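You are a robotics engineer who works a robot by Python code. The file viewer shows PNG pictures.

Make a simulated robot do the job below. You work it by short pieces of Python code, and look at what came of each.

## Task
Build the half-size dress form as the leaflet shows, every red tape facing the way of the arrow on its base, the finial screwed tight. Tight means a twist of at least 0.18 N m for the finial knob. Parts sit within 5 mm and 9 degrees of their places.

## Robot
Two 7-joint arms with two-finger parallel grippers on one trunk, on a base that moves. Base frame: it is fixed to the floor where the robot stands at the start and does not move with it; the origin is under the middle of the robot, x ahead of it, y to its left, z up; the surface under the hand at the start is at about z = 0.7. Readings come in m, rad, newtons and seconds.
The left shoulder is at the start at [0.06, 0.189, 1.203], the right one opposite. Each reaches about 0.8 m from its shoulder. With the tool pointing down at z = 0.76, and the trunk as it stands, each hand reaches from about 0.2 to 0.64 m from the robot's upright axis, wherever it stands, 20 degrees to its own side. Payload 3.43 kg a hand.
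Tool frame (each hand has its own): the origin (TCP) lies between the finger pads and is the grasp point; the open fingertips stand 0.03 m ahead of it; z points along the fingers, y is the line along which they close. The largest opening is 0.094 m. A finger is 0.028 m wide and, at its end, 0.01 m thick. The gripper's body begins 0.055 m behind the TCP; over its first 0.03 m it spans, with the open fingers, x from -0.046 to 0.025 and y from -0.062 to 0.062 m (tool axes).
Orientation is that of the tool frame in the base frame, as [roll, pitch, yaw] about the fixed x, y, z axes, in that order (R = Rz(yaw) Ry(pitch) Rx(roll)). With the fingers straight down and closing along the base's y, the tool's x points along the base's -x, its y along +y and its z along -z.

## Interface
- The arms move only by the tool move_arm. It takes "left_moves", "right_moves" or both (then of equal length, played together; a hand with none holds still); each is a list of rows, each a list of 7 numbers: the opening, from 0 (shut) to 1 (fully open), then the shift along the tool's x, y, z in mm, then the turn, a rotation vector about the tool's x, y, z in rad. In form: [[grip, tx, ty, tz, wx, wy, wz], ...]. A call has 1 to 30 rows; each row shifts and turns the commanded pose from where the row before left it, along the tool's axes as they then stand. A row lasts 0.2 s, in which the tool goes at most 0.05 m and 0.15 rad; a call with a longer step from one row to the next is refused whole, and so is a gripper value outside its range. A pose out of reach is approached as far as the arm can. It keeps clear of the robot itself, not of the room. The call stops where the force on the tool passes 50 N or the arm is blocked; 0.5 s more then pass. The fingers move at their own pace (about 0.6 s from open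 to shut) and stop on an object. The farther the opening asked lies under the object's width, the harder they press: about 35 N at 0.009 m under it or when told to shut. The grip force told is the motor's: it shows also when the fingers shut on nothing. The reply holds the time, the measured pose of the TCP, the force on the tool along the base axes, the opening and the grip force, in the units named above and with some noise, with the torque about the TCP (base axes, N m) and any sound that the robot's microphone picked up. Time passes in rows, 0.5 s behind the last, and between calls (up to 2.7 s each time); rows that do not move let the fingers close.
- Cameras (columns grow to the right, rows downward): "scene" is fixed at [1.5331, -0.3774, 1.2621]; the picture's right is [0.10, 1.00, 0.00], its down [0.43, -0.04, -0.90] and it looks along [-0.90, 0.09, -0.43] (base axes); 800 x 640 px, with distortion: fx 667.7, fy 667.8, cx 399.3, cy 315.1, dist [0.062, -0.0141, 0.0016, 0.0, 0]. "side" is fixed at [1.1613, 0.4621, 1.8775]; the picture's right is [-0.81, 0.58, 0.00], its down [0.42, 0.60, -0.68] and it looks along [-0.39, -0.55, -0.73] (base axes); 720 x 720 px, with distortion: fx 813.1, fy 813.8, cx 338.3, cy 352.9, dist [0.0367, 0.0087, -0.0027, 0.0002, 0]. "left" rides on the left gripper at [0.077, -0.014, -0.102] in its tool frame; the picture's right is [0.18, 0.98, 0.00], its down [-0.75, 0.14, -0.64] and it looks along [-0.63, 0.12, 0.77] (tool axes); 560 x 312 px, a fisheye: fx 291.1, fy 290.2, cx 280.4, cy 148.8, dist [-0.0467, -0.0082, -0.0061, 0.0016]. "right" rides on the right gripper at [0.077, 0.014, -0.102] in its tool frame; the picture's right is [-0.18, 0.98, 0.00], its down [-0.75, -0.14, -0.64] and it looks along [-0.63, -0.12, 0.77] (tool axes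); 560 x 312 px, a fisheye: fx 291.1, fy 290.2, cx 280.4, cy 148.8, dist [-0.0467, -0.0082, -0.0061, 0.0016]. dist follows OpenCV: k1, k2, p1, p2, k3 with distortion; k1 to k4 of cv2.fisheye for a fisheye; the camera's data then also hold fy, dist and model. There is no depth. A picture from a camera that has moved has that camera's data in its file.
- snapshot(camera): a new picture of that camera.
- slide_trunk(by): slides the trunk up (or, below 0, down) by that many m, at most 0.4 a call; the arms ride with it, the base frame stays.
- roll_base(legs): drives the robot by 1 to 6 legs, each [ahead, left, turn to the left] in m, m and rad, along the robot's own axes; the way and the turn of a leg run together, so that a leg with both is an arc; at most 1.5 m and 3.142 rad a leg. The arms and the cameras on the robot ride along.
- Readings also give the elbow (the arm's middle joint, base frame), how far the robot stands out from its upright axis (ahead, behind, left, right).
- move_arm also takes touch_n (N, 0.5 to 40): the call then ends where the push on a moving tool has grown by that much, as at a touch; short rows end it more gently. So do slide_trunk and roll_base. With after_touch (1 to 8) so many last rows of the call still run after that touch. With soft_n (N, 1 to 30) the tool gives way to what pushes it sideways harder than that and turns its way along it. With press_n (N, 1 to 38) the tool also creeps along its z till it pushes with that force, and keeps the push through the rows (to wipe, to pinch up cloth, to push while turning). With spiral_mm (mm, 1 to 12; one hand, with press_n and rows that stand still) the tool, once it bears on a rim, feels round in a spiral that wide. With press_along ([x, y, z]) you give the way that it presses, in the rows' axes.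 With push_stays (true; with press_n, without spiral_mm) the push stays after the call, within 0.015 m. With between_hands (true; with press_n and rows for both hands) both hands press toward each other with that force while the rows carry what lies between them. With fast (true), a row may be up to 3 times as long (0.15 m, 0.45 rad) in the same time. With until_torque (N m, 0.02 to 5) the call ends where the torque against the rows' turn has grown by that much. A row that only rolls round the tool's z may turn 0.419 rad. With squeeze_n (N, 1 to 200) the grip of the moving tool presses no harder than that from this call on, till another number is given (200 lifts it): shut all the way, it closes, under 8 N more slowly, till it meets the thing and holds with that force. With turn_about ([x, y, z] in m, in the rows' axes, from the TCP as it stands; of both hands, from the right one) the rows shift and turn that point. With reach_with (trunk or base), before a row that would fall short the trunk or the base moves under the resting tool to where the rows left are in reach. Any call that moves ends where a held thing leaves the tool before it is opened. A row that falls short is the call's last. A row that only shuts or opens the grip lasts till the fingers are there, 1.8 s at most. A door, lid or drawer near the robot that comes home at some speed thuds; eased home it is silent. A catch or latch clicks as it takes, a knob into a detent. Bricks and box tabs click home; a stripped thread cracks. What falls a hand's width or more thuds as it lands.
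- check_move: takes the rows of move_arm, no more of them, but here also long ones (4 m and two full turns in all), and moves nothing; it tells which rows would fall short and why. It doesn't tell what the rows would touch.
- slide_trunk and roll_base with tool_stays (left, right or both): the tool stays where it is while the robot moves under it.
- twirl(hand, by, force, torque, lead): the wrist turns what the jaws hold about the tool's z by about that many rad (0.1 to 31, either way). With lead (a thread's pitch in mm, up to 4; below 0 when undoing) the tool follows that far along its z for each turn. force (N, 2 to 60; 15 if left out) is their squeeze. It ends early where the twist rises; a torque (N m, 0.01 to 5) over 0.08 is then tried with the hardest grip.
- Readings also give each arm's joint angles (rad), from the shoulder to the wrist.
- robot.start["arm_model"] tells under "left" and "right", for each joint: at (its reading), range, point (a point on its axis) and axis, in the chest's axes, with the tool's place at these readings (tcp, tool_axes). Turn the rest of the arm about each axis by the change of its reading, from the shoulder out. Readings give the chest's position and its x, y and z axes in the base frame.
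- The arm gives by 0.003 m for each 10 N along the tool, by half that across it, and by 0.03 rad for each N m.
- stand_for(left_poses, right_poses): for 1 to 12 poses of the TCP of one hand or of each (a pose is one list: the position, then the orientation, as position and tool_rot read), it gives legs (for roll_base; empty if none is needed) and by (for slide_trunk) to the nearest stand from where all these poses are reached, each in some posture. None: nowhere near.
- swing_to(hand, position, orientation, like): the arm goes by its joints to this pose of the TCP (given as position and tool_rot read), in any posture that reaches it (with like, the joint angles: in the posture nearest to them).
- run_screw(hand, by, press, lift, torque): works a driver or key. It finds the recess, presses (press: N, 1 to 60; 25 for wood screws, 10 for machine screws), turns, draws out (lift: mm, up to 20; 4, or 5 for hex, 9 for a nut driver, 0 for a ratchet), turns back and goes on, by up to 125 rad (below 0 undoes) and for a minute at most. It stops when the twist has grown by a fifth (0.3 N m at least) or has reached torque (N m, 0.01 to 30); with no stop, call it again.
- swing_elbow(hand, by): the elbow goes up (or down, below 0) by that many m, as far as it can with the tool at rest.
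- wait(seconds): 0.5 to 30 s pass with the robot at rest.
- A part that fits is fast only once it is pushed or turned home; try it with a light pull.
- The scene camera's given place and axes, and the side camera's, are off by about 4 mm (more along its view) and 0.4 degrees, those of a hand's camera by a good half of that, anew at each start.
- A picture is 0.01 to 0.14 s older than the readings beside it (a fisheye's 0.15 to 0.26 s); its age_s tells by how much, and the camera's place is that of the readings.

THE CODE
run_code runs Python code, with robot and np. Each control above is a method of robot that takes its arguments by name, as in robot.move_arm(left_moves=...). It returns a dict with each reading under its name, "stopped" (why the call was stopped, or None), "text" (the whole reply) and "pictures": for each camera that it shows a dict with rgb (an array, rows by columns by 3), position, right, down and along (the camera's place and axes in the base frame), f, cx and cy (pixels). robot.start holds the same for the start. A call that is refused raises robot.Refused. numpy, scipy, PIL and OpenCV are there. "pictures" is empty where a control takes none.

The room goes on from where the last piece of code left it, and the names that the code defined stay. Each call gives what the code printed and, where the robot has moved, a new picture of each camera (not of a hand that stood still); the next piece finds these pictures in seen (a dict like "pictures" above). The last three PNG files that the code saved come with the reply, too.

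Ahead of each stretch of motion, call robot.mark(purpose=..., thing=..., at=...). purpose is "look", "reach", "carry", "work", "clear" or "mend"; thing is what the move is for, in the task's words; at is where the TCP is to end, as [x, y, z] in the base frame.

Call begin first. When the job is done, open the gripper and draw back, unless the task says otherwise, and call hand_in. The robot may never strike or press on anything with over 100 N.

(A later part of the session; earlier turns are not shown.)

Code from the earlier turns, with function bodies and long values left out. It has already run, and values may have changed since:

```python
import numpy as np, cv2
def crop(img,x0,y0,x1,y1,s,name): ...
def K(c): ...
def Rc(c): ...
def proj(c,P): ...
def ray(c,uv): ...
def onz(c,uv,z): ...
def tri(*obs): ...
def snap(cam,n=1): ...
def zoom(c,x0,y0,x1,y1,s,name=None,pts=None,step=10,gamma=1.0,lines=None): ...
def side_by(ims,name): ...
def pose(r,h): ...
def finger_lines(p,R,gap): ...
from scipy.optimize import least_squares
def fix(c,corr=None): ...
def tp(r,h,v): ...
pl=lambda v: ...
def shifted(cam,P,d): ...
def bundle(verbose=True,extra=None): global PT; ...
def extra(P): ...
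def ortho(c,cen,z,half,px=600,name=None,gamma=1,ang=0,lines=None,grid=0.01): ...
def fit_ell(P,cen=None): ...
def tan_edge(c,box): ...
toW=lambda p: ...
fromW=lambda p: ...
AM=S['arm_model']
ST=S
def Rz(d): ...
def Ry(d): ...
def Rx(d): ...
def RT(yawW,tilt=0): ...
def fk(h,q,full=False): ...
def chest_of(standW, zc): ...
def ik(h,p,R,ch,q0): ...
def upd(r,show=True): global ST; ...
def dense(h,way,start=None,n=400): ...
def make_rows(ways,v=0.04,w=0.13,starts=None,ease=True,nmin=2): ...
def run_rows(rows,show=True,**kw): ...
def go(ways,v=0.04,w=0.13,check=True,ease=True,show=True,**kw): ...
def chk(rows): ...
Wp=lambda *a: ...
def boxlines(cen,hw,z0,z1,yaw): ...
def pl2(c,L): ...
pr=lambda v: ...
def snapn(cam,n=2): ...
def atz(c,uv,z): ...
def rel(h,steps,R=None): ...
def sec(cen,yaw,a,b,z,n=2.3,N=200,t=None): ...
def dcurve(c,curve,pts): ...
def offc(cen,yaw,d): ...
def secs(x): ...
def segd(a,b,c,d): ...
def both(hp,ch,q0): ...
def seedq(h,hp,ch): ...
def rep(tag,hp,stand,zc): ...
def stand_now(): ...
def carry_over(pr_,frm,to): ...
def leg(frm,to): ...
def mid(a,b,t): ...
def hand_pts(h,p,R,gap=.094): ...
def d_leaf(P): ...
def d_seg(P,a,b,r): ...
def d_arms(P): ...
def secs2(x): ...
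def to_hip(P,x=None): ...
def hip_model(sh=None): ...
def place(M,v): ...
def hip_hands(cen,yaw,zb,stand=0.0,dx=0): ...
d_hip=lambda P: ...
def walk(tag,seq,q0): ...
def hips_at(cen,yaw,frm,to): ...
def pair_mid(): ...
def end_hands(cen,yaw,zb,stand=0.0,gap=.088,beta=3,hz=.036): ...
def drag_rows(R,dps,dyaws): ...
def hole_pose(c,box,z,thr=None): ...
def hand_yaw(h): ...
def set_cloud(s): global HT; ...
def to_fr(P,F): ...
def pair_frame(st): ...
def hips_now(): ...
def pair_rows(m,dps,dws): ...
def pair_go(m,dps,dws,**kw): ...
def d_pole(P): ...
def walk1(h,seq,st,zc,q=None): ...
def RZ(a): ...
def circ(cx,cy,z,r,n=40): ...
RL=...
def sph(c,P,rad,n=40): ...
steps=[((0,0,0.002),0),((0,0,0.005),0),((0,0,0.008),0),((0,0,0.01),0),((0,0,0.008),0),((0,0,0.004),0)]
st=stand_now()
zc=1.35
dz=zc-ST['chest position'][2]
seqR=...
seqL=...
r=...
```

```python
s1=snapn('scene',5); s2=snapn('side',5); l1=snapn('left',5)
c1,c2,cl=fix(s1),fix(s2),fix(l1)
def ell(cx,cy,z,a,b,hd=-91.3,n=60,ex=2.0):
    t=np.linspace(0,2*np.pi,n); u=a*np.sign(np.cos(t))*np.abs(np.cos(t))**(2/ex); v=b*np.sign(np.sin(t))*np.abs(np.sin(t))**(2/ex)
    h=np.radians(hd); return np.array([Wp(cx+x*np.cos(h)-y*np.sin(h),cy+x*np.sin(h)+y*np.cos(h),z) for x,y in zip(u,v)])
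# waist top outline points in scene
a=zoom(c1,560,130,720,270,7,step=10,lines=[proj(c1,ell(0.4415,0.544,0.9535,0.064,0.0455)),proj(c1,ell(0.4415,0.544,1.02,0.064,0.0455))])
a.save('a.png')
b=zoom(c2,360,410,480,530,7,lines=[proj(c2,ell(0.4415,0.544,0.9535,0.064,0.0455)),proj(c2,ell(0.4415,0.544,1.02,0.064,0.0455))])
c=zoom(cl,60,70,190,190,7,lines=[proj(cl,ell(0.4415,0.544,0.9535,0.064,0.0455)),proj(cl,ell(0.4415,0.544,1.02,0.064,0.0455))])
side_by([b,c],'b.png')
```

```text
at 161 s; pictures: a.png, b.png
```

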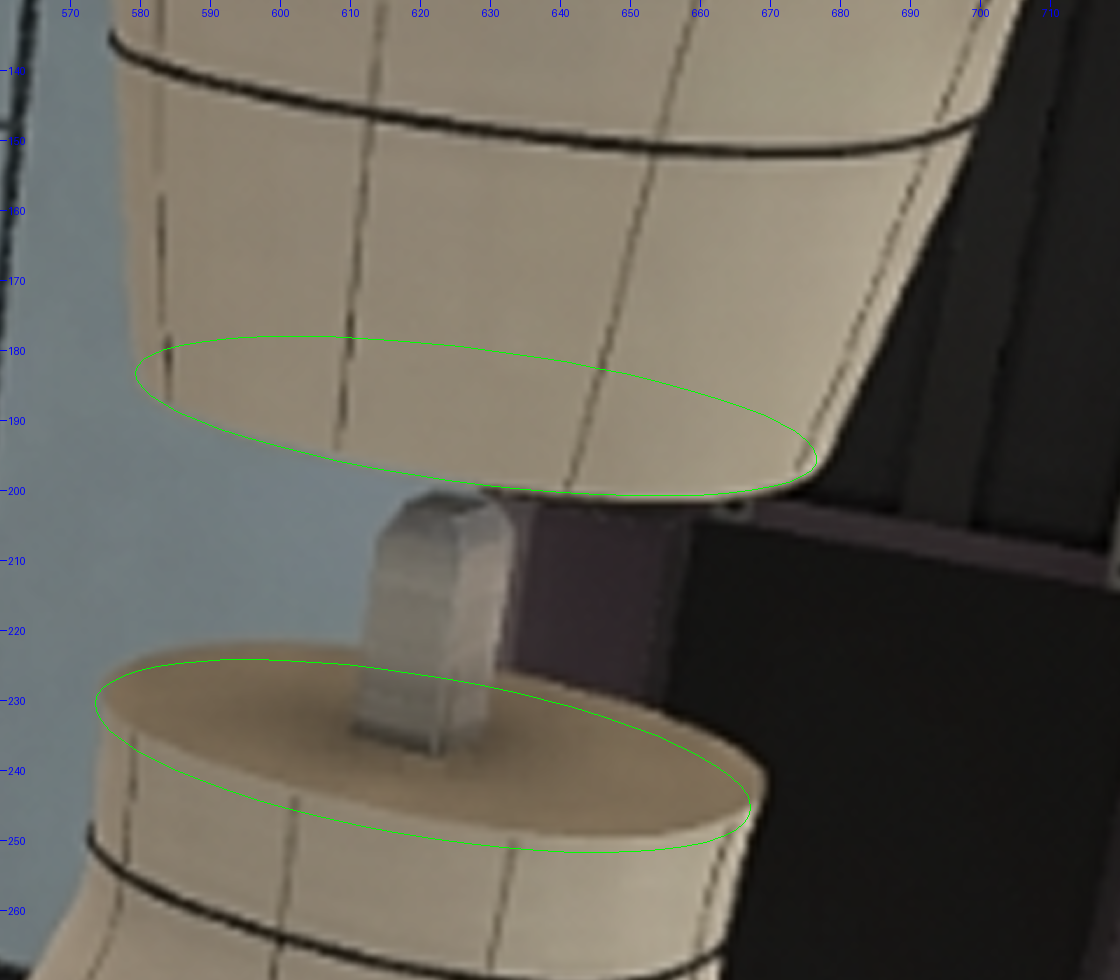

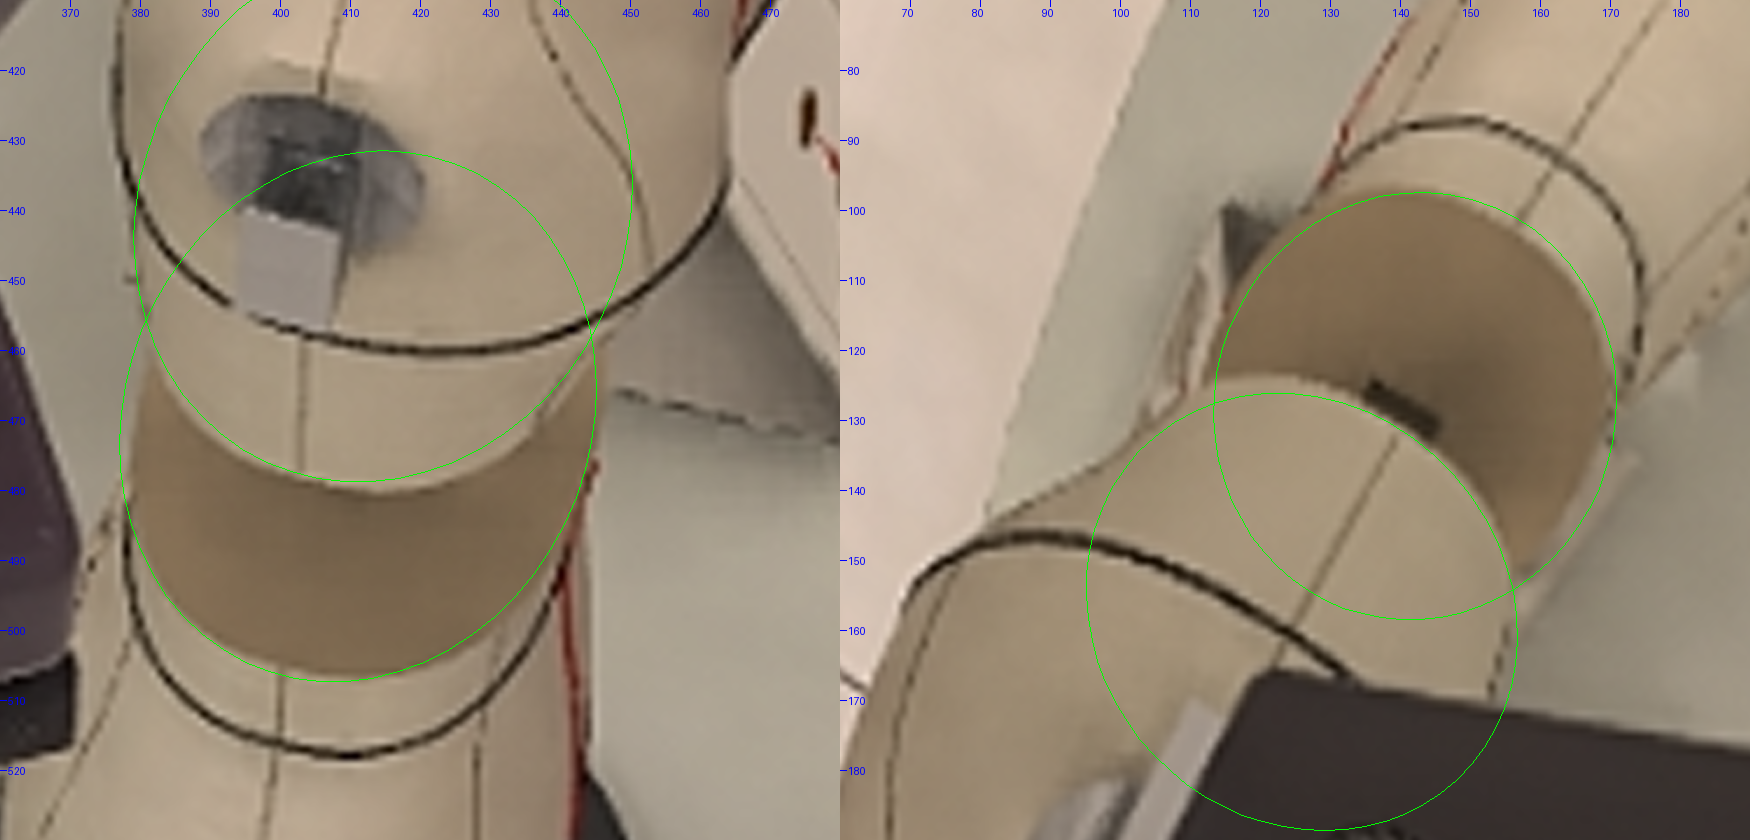

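```python
pw_,e=tri((c2,(400.2,505.8)),(cl,(157.0,101.8)),(c1,(664,246.8))); print('waist seam',toW(pw_),e)
pc_,e=tri((c2,(402.8,477.8)),(cl,(139.5,132.3)),(c1,(673.5,197.7))); print('chest seam',toW(pc_),e)
from scipy.spatial import cKDTree
def fit_ell(obs,x0,free,ex=2.0):
    x0=np.array(x0,float)
    def res(v):
        x=x0.copy(); x[free]=v; E=ell(*x[:5],hd=x[5],n=1500,ex=x[6]); out=[]
        for c,uv in obs:
            P=proj(c,E); d,i=cKDTree(P).query(uv); i=np.clip(i,1,len(P)-2); t=P[i+1]-P[i-1]; t/=np.linalg.norm(t,axis=1)[:,None]
            dd=np.array(uv)-P[i]; out+=list(dd[:,0]*t[:,1]-dd[:,1]*t[:,0])
        return np.array(out)
    o=least_squares(res,x0[free],x_scale=np.array([.001,.001,.001,.001,.001,1,.1])[free],diff_step=1e-4); x=x0.copy(); x[free]=o.x
    return x,o.fun
Wobs=[(c1,[(574,229),(580,224),(595,221.5),(610,222.3),(640,227.6),(655,231.7),(665,236.5),(669.3,241.5),(664,246.8),(648,249.5),(633.2,249),(615,246.3),(602.2,243),(579,234.3)]),
      (c2,[(379,475),(378.7,485),(383,495),(390,501.5),(400.2,505.8),(410,506.5),(420,504.3),(430,498),(438,489),(443,478),(446.3,465)]),
      (cl,[(113,119),(118,109),(125,101.5),(133,97.6),(142,97),(150,98.7),(157,101.8),(165,109),(169.5,119),(170,130),(166,141),(159,149.5)])]
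Cobs=[(c1,[(580,184),(584,188.4),(595,192),(608.4,195.4),(630,199.3),(641,200.5),(655,201.3),(668,200.3),(675,197.6)]),
      (c2,[(383.5,461),(388,469),(395,474.7),(402.8,478),(413,480),(423,478.5),(433,473.5),(440,466)]),
      (cl,[(110,125.8),(116,123.5),(122,123.3),(130,125.3),(139.5,131),(147,137),(153,145),(155.3,152)])]
xw,f=fit_ell(Wobs,[0.4415,0.544,0.9535,0.064,0.0455,-91.3,2.0],[0,1,2,3,4,6]); print(xw,np.abs(f).max(),f.std())
xc,f=fit_ell(Cobs,[0.4415,0.544,1.02,*xw[3:]],[0,1,2]); print(xc,np.abs(f).max(),f.std())
print('offset',xc[:3]-xw[:3])
```

```text
waist seam [0.4425 0.608  0.9557] [0.0007, 0.0011, 0.0011]
chest seam [0.4432 0.6079 1.0211] [0.0008, 0.0008, 0.0002]
[  0.44     0.5447   0.9569   0.0642   0.0444 -91.3      2.2242] 1.6127257127613568 0.6673360722929332
[  0.4392   0.5441   1.0196   0.0642   0.0444 -91.3      2.2242] 1.194503950564903 0.4489687643690904
offset [-0.0008 -0.0007  0.0628]
at 161 s; pictures: none, as the robot has not moved
```

```python
robot.mark(purpose='carry',thing='chest',at=Wp(0.44,0.5445,1.1635).tolist())
rows={'right':rel('right',[((0.0006,0.0002,-0.004),0)]*2+[((0,0,-0.004),0)]*6+[((0,0,-0.005),0)]*5+[((0,0,-0.003),0)]*4)}
r=run_rows(rows,touch_n=6)
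```

```text
stopped: stopped in row 17 (right hand): the force on the tool changed by as much as was asked; the commanded pose now lies on the row's line, as far along as the tool got
  | right joints allow a turn about the tool's z of: [3.665, -2.269]
  | stopped in row 17 (right hand): the force on the tool changed by as much as was asked; the commanded pose now lies on the row's line, as far along as the tool got
left W [0.4984 0.7998 1.1706] z [ 0.005 -0.001 -1.   ] x [-0.498  0.867 -0.003] F [ 0.5 -0.7  0.4] T [-0.02  0.03  0.02] gap 0.0284 gf 34.8 q [0.279, 0.168, 0.595, 1.883, 0.005, 0.49, -1.426]
right W [0.4405 0.5446 1.1654] z [-0.001  0.    -1.   ] x [-0.024 -1.     0.   ] F [ 0.3 -0.4 -2.6] T [0.02 0.05 0.02] gap 0.0508 gf 34.4 q [-0.756, 0.202, 0.541, 1.943, 0.002, 0.456, -0.702]
stand W [0.1509 0.4871] 5.22 chest z 1.3494 t 164.8
at 165 s; pictures: scene, right, side
```

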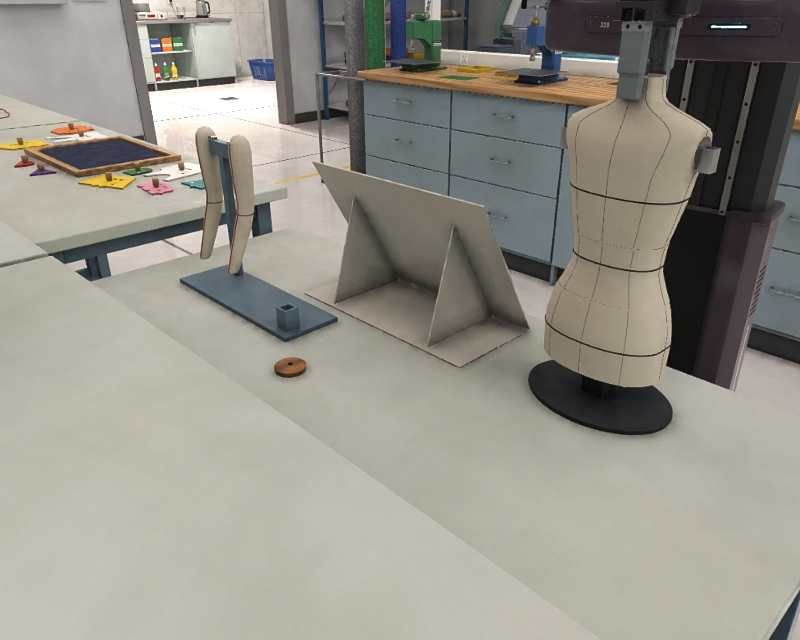

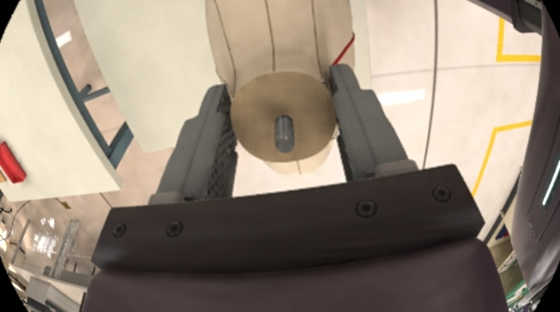

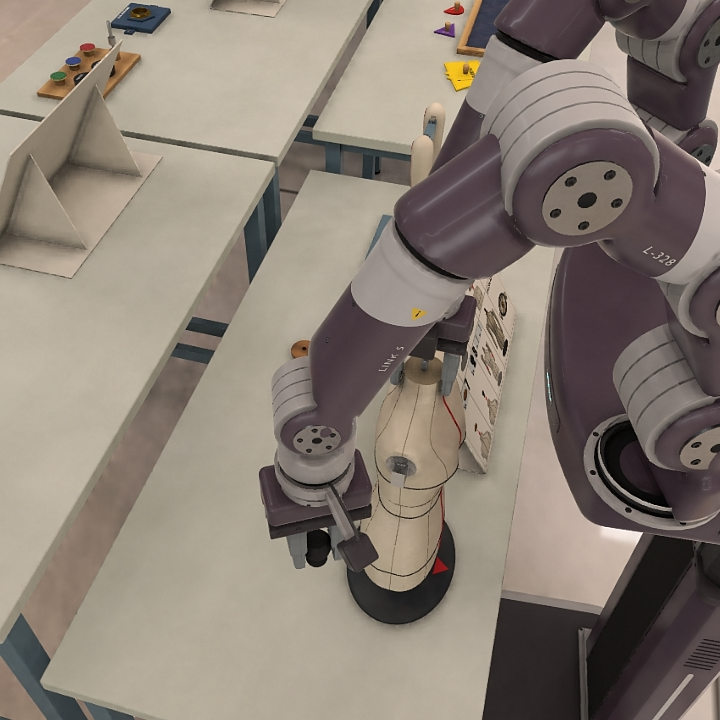

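```python
robot.mark(purpose='clear',thing='chest',at=Wp(0.4405,0.5446,1.225).tolist())
rows={'right':rel('right',[((0,0,0),0.74),((0,0,0.008),0.76),((0,0,0.02),0.76),((0,0,0.022),0.76),((0,0,0.01),0.76)])}
r=run_rows(rows)
s1=snapn('scene',5); s2=snapn('side',5); r1=snapn('right',4)
c1,c2,cr=fix(s1),fix(s2),fix(r1)
L=[circ(0.4405,0.5446,1.1575,0.024),circ(0.4405,0.5446,1.1575,0.004),circ(0.4405,0.5446,1.1745,0.004)]
side_by([zoom(c1,615,45,685,115,9,lines=[proj(c1,l) for l in L]),zoom(c2,390,335,460,405,9,lines=[proj(c2,l) for l in L]),zoom(cr,235,25,330,115,7,lines=[proj(cr,l) for l in L])],'a.png')
zoom(c1,530,60,740,440,3,'b.png')
```

```text
stopped: None
  | right joints allow a turn about the tool's z of: [3.665, -2.269]
left W [0.4981 0.7998 1.1707] z [ 0.005 -0.001 -1.   ] x [-0.498  0.867 -0.003] F [ 0.2  1.1 -0.3] T [-0.02  0.02  0.  ] gap 0.0284 gf 34.7 q [0.279, 0.168, 0.595, 1.883, 0.005, 0.49, -1.426]
right W [0.4409 0.5448 1.2237] z [ 0.008 -0.002 -1.   ] x [-0.026 -1.     0.002] F [-0.3 -0.4  0.8] T [-0.04 -0.02 -0.01] gap 0.0718 gf 0.1 q [-0.761, 0.087, 0.447, 1.963, -0.01, 0.639, -0.684]
stand W [0.1509 0.4871] 5.22 chest z 1.3494 t 166.8
at 167 s; pictures: scene, right, side, a.png, b.png
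```

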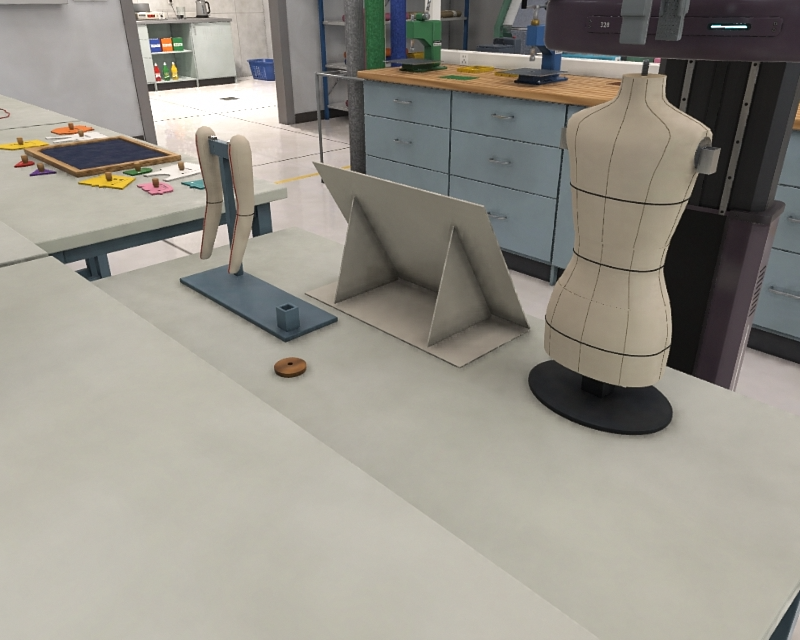

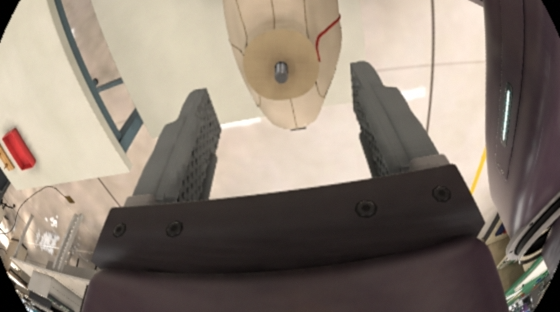

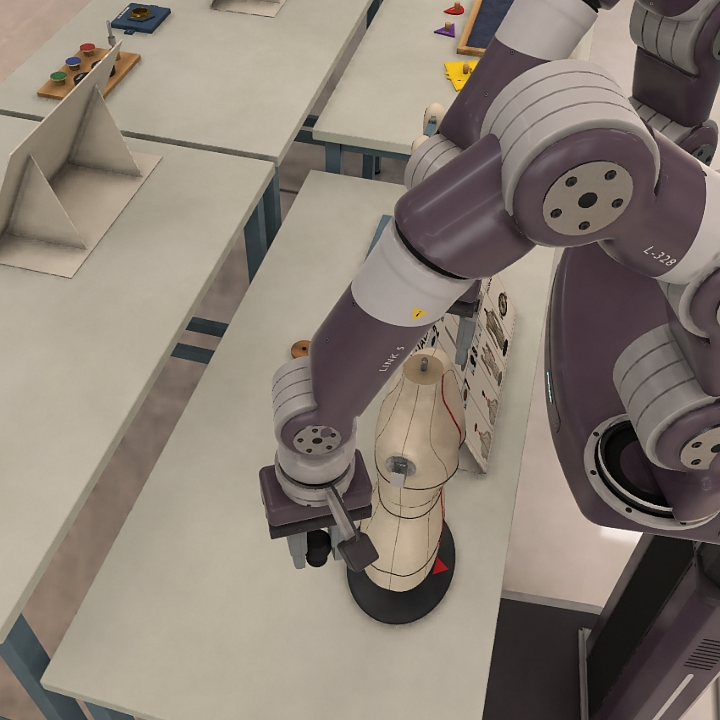

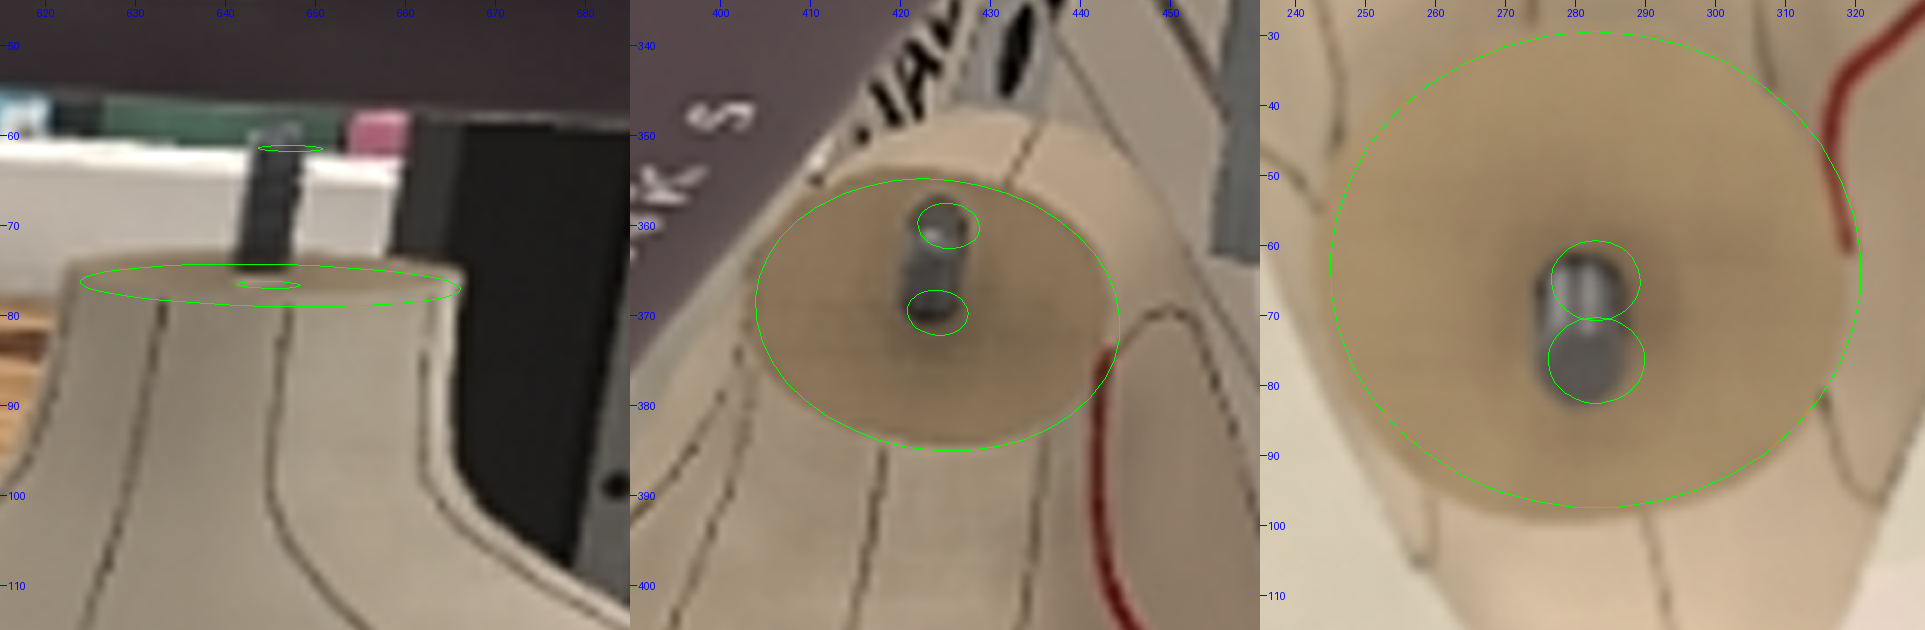

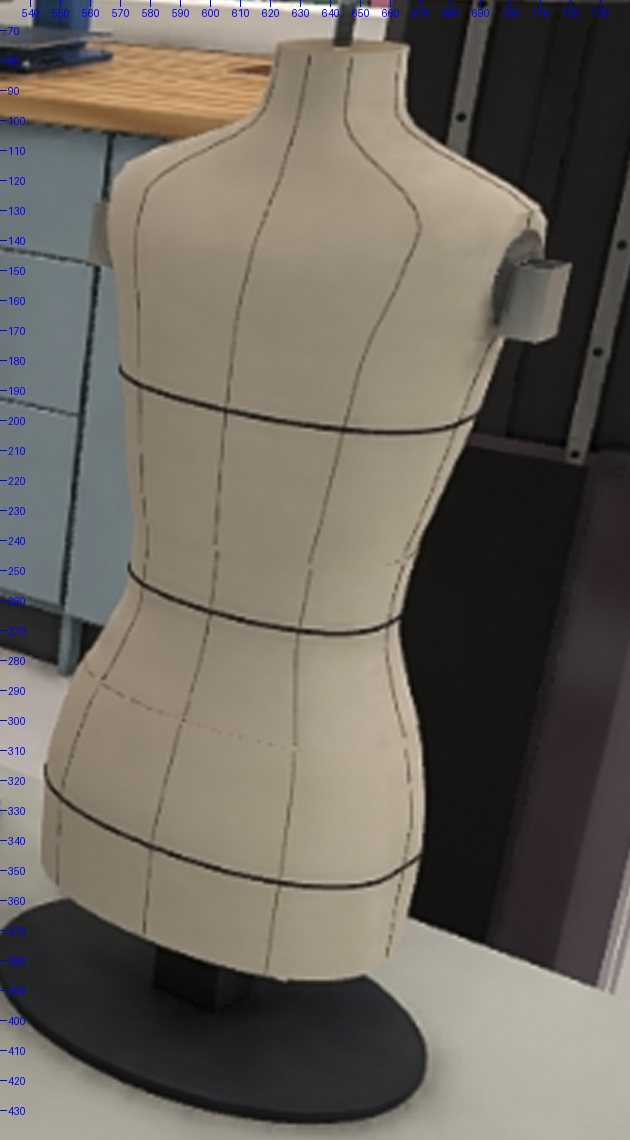

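```python
p,e=tri((cr,(280.7,77.8)),(c1,(646.0,59.3)),(c2,(424.4,359.0))); print('stud top',toW(p),e); STUD=toW(p)
p,e=tri((cr,(280.5,66.7)),(c1,(644.2,75.0)),(c2,(423.6,368.6))); print('stud base',toW(p),e); NECK=toW(p)
print(toW(onz(cr,(280.7,77.8),STUD[2])),toW(onz(cr,(280.5,66.7),NECK[2])))
R_stud_cam=cr
st=stand_now()
q=walk1('right',[(Wp(0.52,0.47,1.225),RT(68)),(Wp(0.63,0.33,1.16),RT(35)),(Wp(0.705,0.19,1.05),RT(10)),(Wp(0.7231,0.1516,0.99),RT(5))],st,1.35,np.array(ST['right_joint angles']))
q=walk1('right',[(Wp(0.7231,0.1516,0.80),RT(5)),(Wp(0.7231,0.1516,0.7315),RT(5))],st,1.16,q)
```

```text
stud top [0.4419 0.5441 1.1765] [0.0002, 0.0008, 0.0007]
stud base [0.4418 0.5444 1.1594] [0.0003, 0.0003, 0.0005]
[0.4418 0.5442 1.1765] [0.4421 0.5446 1.1594]
right [0.52  0.47  1.225] [-0.42  0.16  0.43  1.88  0.    0.67 -0.68] 0.0000 0.000 elbow [0.35 0.38 1.62]
right [0.63 0.33 1.16] [ 0.03  0.48  0.42  1.62  0.    0.63 -0.55] 0.0000 0.000 elbow [0.44 0.32 1.56]
right [0.705 0.19  1.05 ] [ 0.33  1.01  0.3   1.16  0.    0.68 -0.41] 0.0000 0.000 elbow [0.51 0.24 1.44]
right [0.723 0.152 0.99 ] [ 0.39  1.29  0.21  0.91  0.    0.74 -0.39] 0.0000 0.000 elbow [0.53 0.21 1.37]
right [0.723 0.152 0.8  ] [ 0.39  1.29  0.21  0.91  0.    0.74 -0.39] 0.0000 0.000 elbow [0.53 0.21 1.18]
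right [0.723 0.152 0.732] [ 0.39  1.54  0.14  0.72  0.    0.74 -0.39] 0.0000 0.000 elbow [0.52 0.21 1.11]
at 167 s; pictures: none, as the robot has not moved
```

```python
robot.mark(purpose='reach',thing='neck cap',at=Wp(0.7231,0.1516,0.7315).tolist())
r=go({'right':[(Wp(0.52,0.47,1.228),RT(68),0.76),(Wp(0.63,0.33,1.16),RT(35),0.76),(Wp(0.705,0.19,1.05),RT(10),0.76),(Wp(0.7231,0.1516,0.985),RT(5),0.76)]},v=0.042,w=0.13)
if not r['stopped']:
    r=upd(robot.slide_trunk(by=-0.2))
```

```text
stopped: None
  | right joints allow a turn about the tool's z of: [3.316, -2.618]
left W [0.497  0.7981 1.1708] z [ 0.006  0.001 -1.   ] x [-0.498  0.867 -0.002] F [ 0.2  0.7 -1.1] T [-0.01  0.01  0.02] gap 0.0284 gf 34.6 q [0.279, 0.162, 0.595, 1.888, 0.005, 0.489, -1.426]
right W [0.7241 0.1526 0.9854] z [-0.008 -0.    -1.   ] x [-0.996 -0.094  0.008] F [-0.3  0.4  0.6] T [ 0.02 -0.   -0.01] gap 0.0718 gf 0.1 q [0.394, 1.26, 0.262, 0.901, -0.003, 0.726, -0.394]
stand W [0.1509 0.4871] 5.22 chest z 1.3498 t 171.1
stopped: None
left W [0.4974 0.7986 0.971 ] z [ 0.004  0.    -1.   ] x [-0.498  0.867 -0.002] F [ 0.2  0.4 -0.7] T [ 0.02  0.02 -0.01] gap 0.0284 gf 35.3 q [0.279, 0.161, 0.611, 1.876, 0.005, 0.487, -1.428]
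right W [0.7226 0.1533 0.7854] z [-0.008 -0.    -1.   ] x [-0.996 -0.094  0.008] F [-0.6  0.7 -0.2] T [-0.06  0.01  0.  ] gap 0.0718 gf 0.0 q [0.394, 1.271, 0.25, 0.904, -0.002, 0.726, -0.394]
stand W [0.1509 0.4871] 5.22 chest z 1.1514 t 174.1
at 174 s; pictures: scene, right, left, side
```

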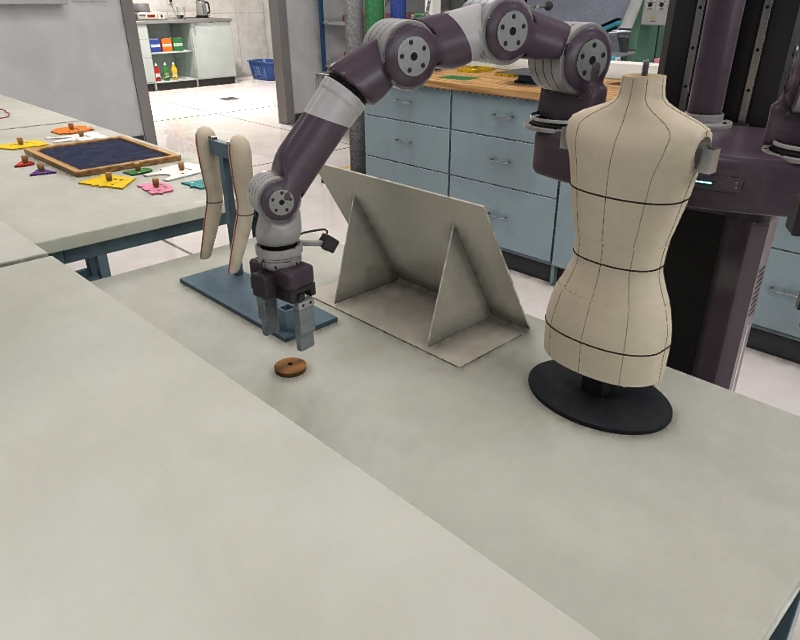

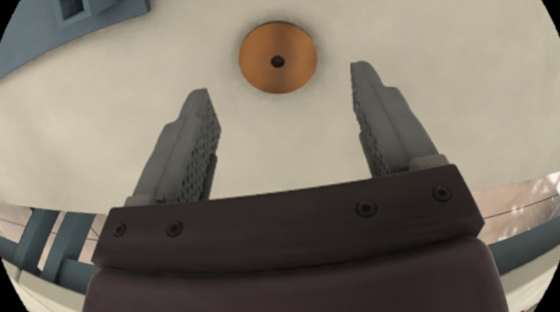

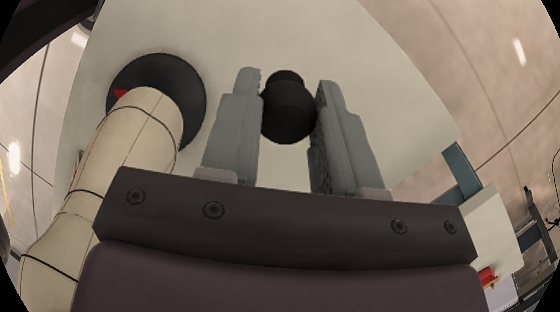

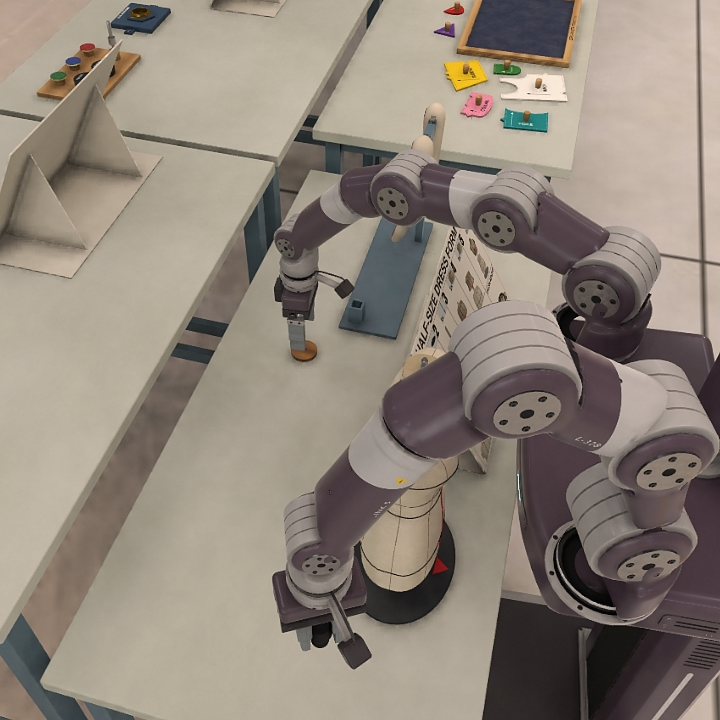

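```python
s1=snapn('scene',5); r1=snapn('right',4); c1,cr=fix(s1),fix(r1)
L=[circ(0.7231,0.1516,0.7105,0.004),circ(0.7231,0.1516,0.708,0.026),circ(0.7231,0.1516,0.70,0.026)]
side_by([zoom(c1,268,350,314,385,18,lines=[proj(c1,l) for l in L]),zoom(cr,230,10,325,105,8,lines=[proj(cr,l) for l in L])],'a.png')
print(toW(onz(cr,(277.7,61.3),0.7105)))
```

```text
[0.7213 0.1521 0.7105]
at 174 s; pictures: a.png
```

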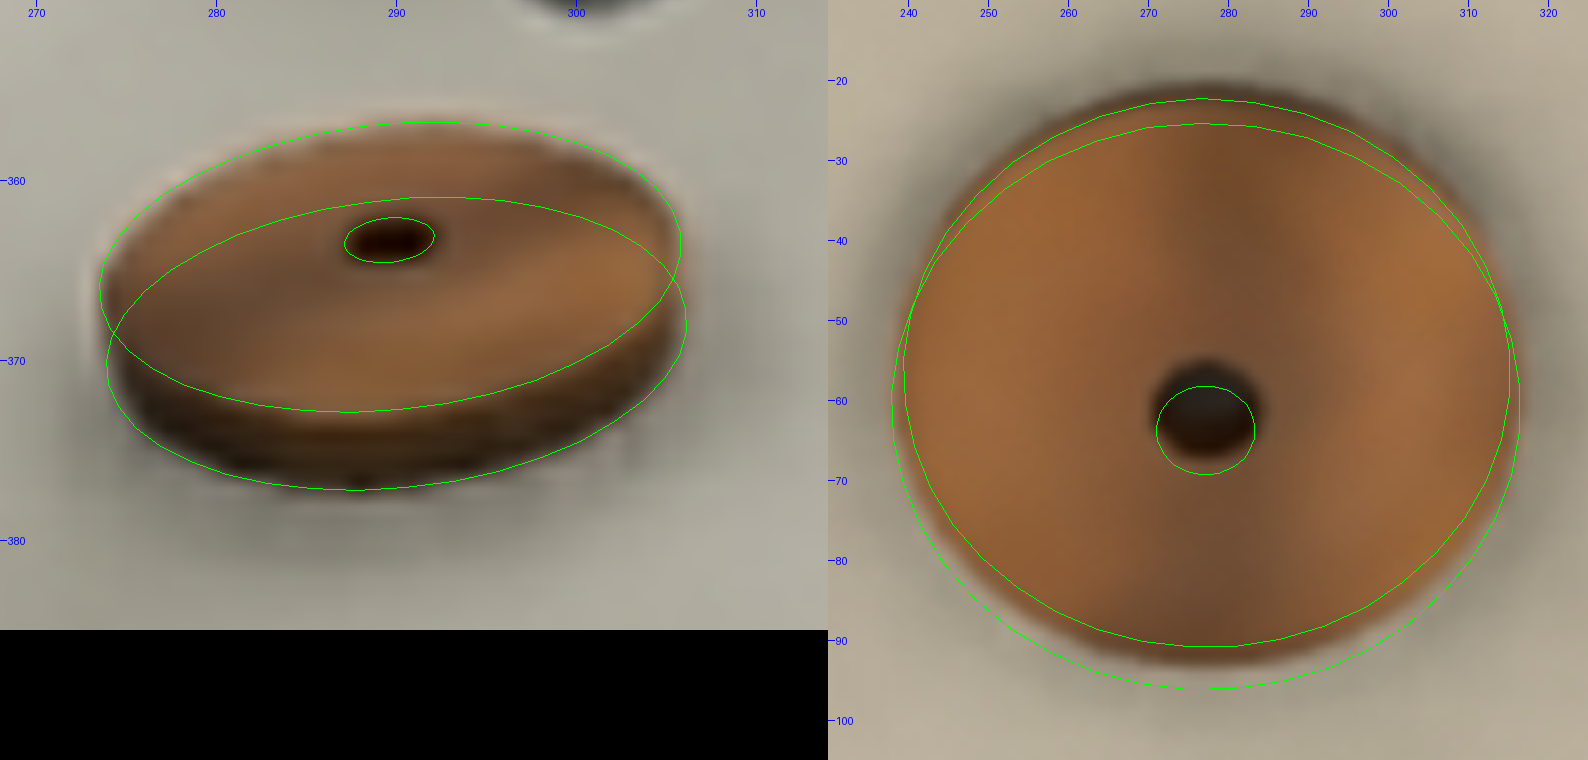

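```python
r=go({'right':[(Wp(0.722,0.152,0.75),RT(5),0.72),(Wp(0.722,0.152,0.7318),RT(5),0.68)]},v=0.012,touch_n=4)
pw=toW(pose(ST,'right')[0]); print(pw)
```

```text
stopped: None
  | right joints allow a turn about the tool's z of: [3.316, -2.618]
left W [0.4976 0.7986 0.9706] z [ 0.006  0.001 -1.   ] x [-0.498  0.867 -0.002] F [0.2 0.7 0.1] T [-0.03 -0.02 -0.01] gap 0.0284 gf 34.7 q [0.279, 0.162, 0.611, 1.876, 0.005, 0.485, -1.428]
right W [0.7235 0.1528 0.7314] z [-0.002  0.    -1.   ] x [-0.997 -0.08   0.002] F [-0.9 -0.6  1. ] T [0.03 0.03 0.01] gap 0.0638 gf 0.2 q [0.396, 1.456, 0.211, 0.766, 0.0, 0.709, -0.384]
stand W [0.1509 0.4871] 5.22 chest z 1.1513 t 176.8
[0.7235 0.1528 0.7314]
at 177 s; pictures: scene, right, side
```

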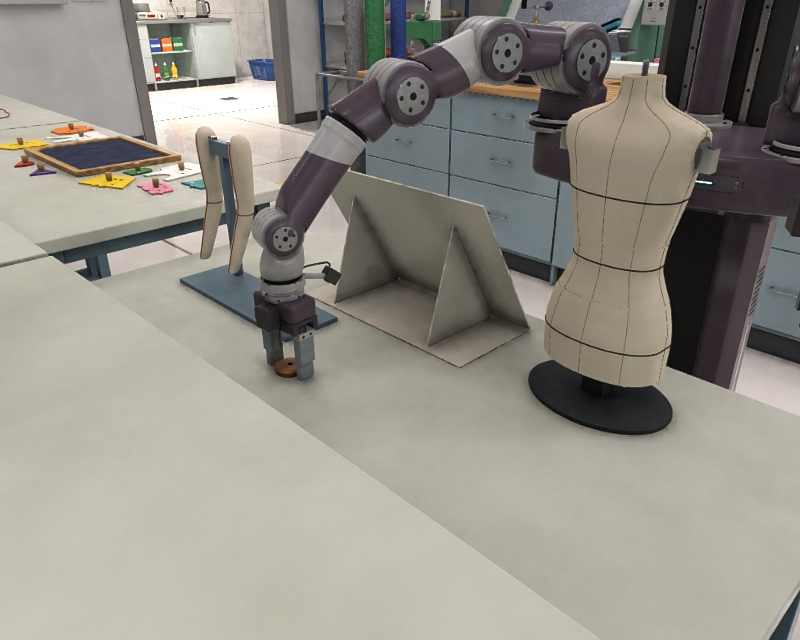

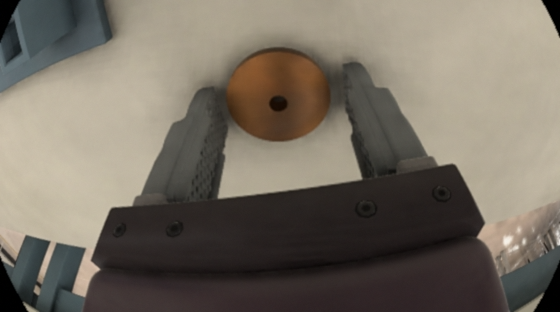

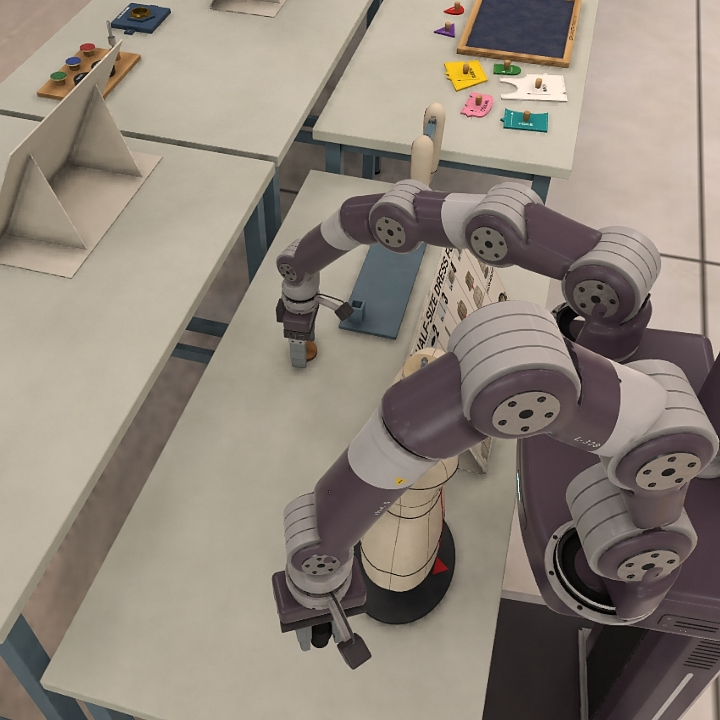

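```python
rows={'right':rel('right',[((-0.001,-0.0006,0),0.62),((0,0,0),0.57),((0,0,0),0.51),((0,0,0),0.35),((0,0,0),0.0)])}
r=run_rows(rows)
pg=pose(ST,'right'); r2=snapn('right',3); cr=fix(r2)
hc=onz(cr,(283,103),0.7105)
robot.mark(purpose='carry',thing='neck cap',at=Wp(0.4419,0.5441,1.215).tolist())
if 0.045<r['right_finger_gap']<0.056:
    r=run_rows({'right':rel('right',[((0,0,0.004),0),((0,0,0.012),0),((0,0,0.018),0),((0,0,0.016),0)])})
r3=snapn('right',3); s1=snapn('scene',4)
side_by([zoom(r2,215,35,350,160,5),zoom(r3,215,35,350,160,5),zoom(s1,255,300,325,385,7)],'a.png')
```

```text
stopped: None
  | right joints allow a turn about the tool's z of: [3.316, -2.618]
left W [0.4975 0.7987 0.9706] z [ 0.006  0.001 -1.   ] x [-0.498  0.867 -0.002] F [ 0.2 -0.5 -1.1] T [-0.01  0.02 -0.01] gap 0.0284 gf 34.7 q [0.279, 0.162, 0.611, 1.876, 0.005, 0.485, -1.428]
right W [0.7221 0.1513 0.7297] z [-0.002  0.002 -1.   ] x [-0.997 -0.08   0.002] F [ 0.4 -0.2  0.4] T [-0.   -0.02  0.01] gap 0.0486 gf 34.6 q [0.398, 1.452, 0.215, 0.771, 0.002, 0.705, -0.389]
stand W [0.1509 0.4871] 5.22 chest z 1.1513 t 178.5
stopped: None
  | right joints allow a turn about the tool's z of: [3.316, -2.618]
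left W [0.4974 0.7988 0.9706] z [ 0.006  0.    -1.   ] x [-0.498  0.867 -0.003] F [-0.2  0.1  0.3] T [-0.01 -0.    0.  ] gap 0.0284 gf 34.4 q [0.279, 0.162, 0.611, 1.876, 0.005, 0.485, -1.426]
right W [0.7202 0.1542 0.7806] z [ 0.004  0.001 -1.   ] x [-0.997 -0.081 -0.004] F [ 0.1 -0.1 -0.6] T [-0.01 -0.02  0.  ] gap 0.0486 gf 34.1 q [0.396, 1.257, 0.271, 0.92, 0.002, 0.688, -0.386]
stand W [0.1509 0.4871] 5.22 chest z 1.1513 t 179.7
at 180 s; pictures: scene, right, side, a.png
```

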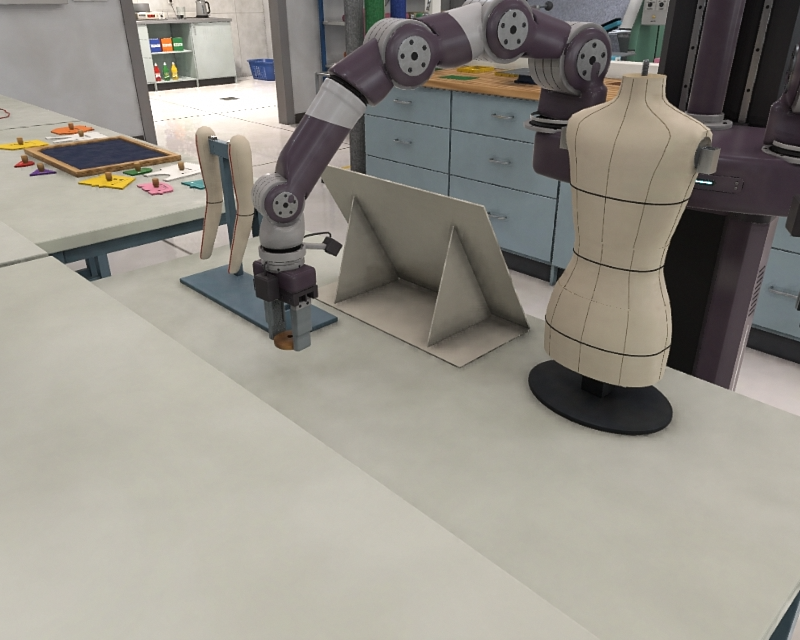

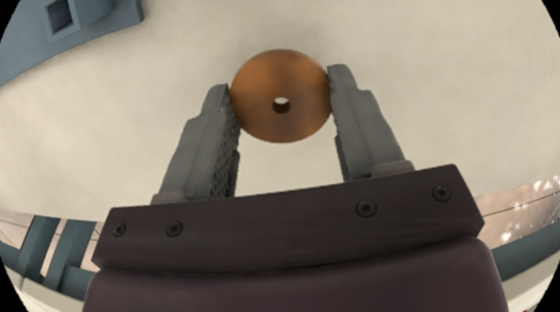

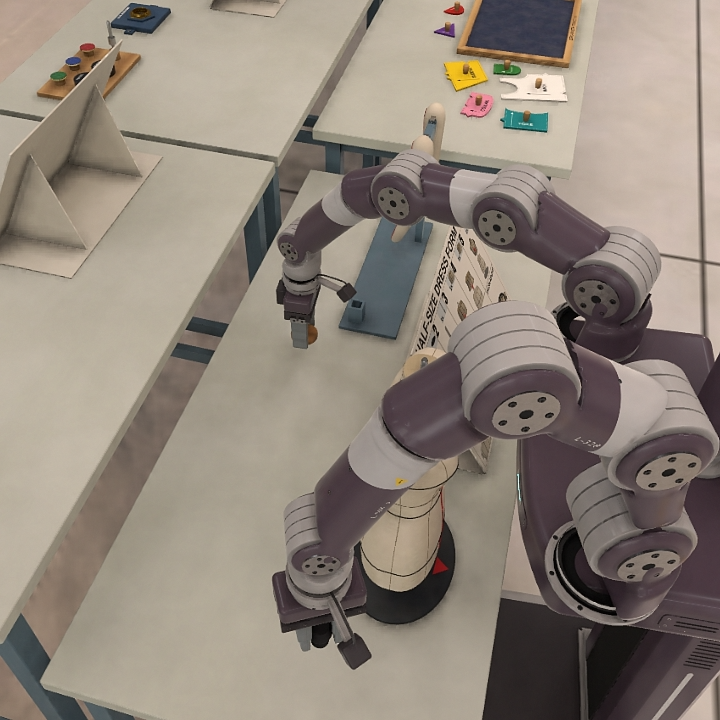

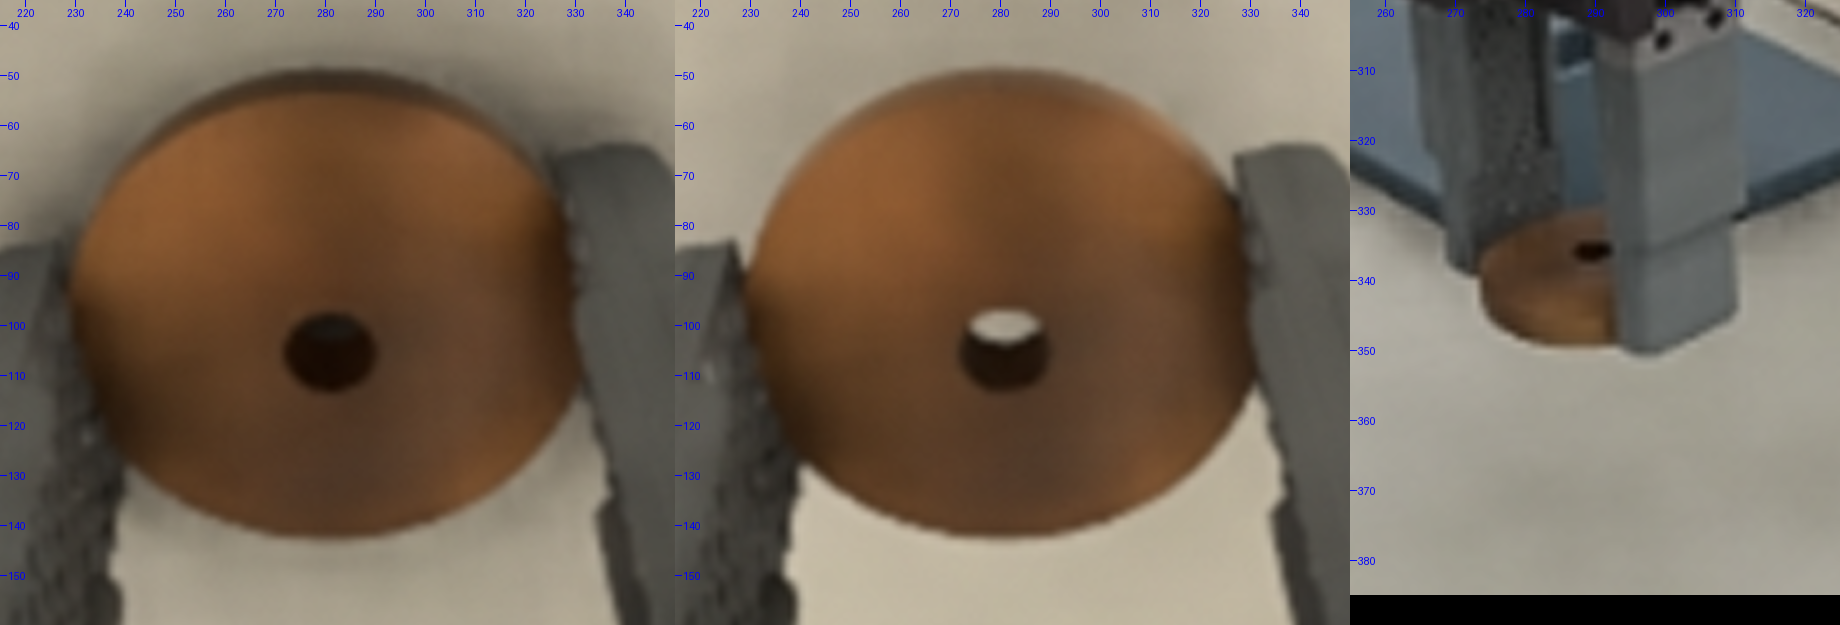

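```python
cr=fix(r2)
ht=onz(cr,(281,105.3),0.7105); hb=onz(cr,(280.8,95.3),0.70)
HT=pg[1].T@(ht-pg[0]); HB=pg[1].T@(hb-pg[0]); print('hole in tool',HT,HB)
r=upd(robot.slide_trunk(by=0.2))
Rcap=RT(68); off=Rcap@np.array([(HT[0]+HB[0])/2,(HT[1]+HB[1])/2,0.030])
tgt=Wp(STUD[0],STUD[1],STUD[2]+0.008)-off; print(toW(tgt))
if not r['stopped']:
    r=go({'right':[(Wp(0.70,0.20,1.07),RT(12),0),(Wp(0.63,0.33,1.19),RT(32),0),(Wp(0.52,0.47,1.24),RT(56),0),(tgt+np.array([0,0,0.012])+fromW([0.006,-0.006,0]),RT(67),0),(tgt,Rcap,0)]},v=0.04,w=0.12)
```

```text
hole in tool [-0.0002  0.0012  0.0192] [-0.0005  0.0011  0.0297]
stopped: None
left W [0.4972 0.7986 1.169 ] z [ 0.006  0.001 -1.   ] x [-0.498  0.867 -0.002] F [-0.1  0.7  0.2] T [-0.01  0.02  0.  ] gap 0.0284 gf 34.7 q [0.279, 0.159, 0.592, 1.892, 0.005, 0.492, -1.426]
right W [0.7211 0.1529 0.9799] z [ 0.004  0.001 -1.   ] x [-0.997 -0.081 -0.004] F [ 0.4  0.  -1.1] T [ 0.02 -0.    0.02] gap 0.0486 gf 34.5 q [0.396, 1.253, 0.253, 0.946, 0.002, 0.686, -0.387]
stand W [0.1509 0.4871] 5.22 chest z 1.3469 t 182.6
[0.4429 0.5433 1.2145]
stopped: None
  | right joints allow a turn about the tool's z of: [3.316, -2.618]
left W [0.497  0.7991 1.1694] z [ 0.005 -0.001 -1.   ] x [-0.498  0.867 -0.003] F [ 0.6  0.1 -0.3] T [0.   0.   0.02] gap 0.0284 gf 35.2 q [0.278, 0.162, 0.59, 1.887, 0.005, 0.496, -1.424]
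right W [0.4421 0.5425 1.2139] z [-0.003  0.003 -1.   ] x [-0.373 -0.928 -0.002] F [ 0.1 -0.5  0.3] T [ 0.02  0.01 -0.01] gap 0.0486 gf 34.9 q [-0.747, 0.103, 0.463, 1.963, 0.005, 0.613, -0.354]
stand W [0.1509 0.4871] 5.22 chest z 1.3482 t 187.1
at 187 s; pictures: scene, right, left, side
```

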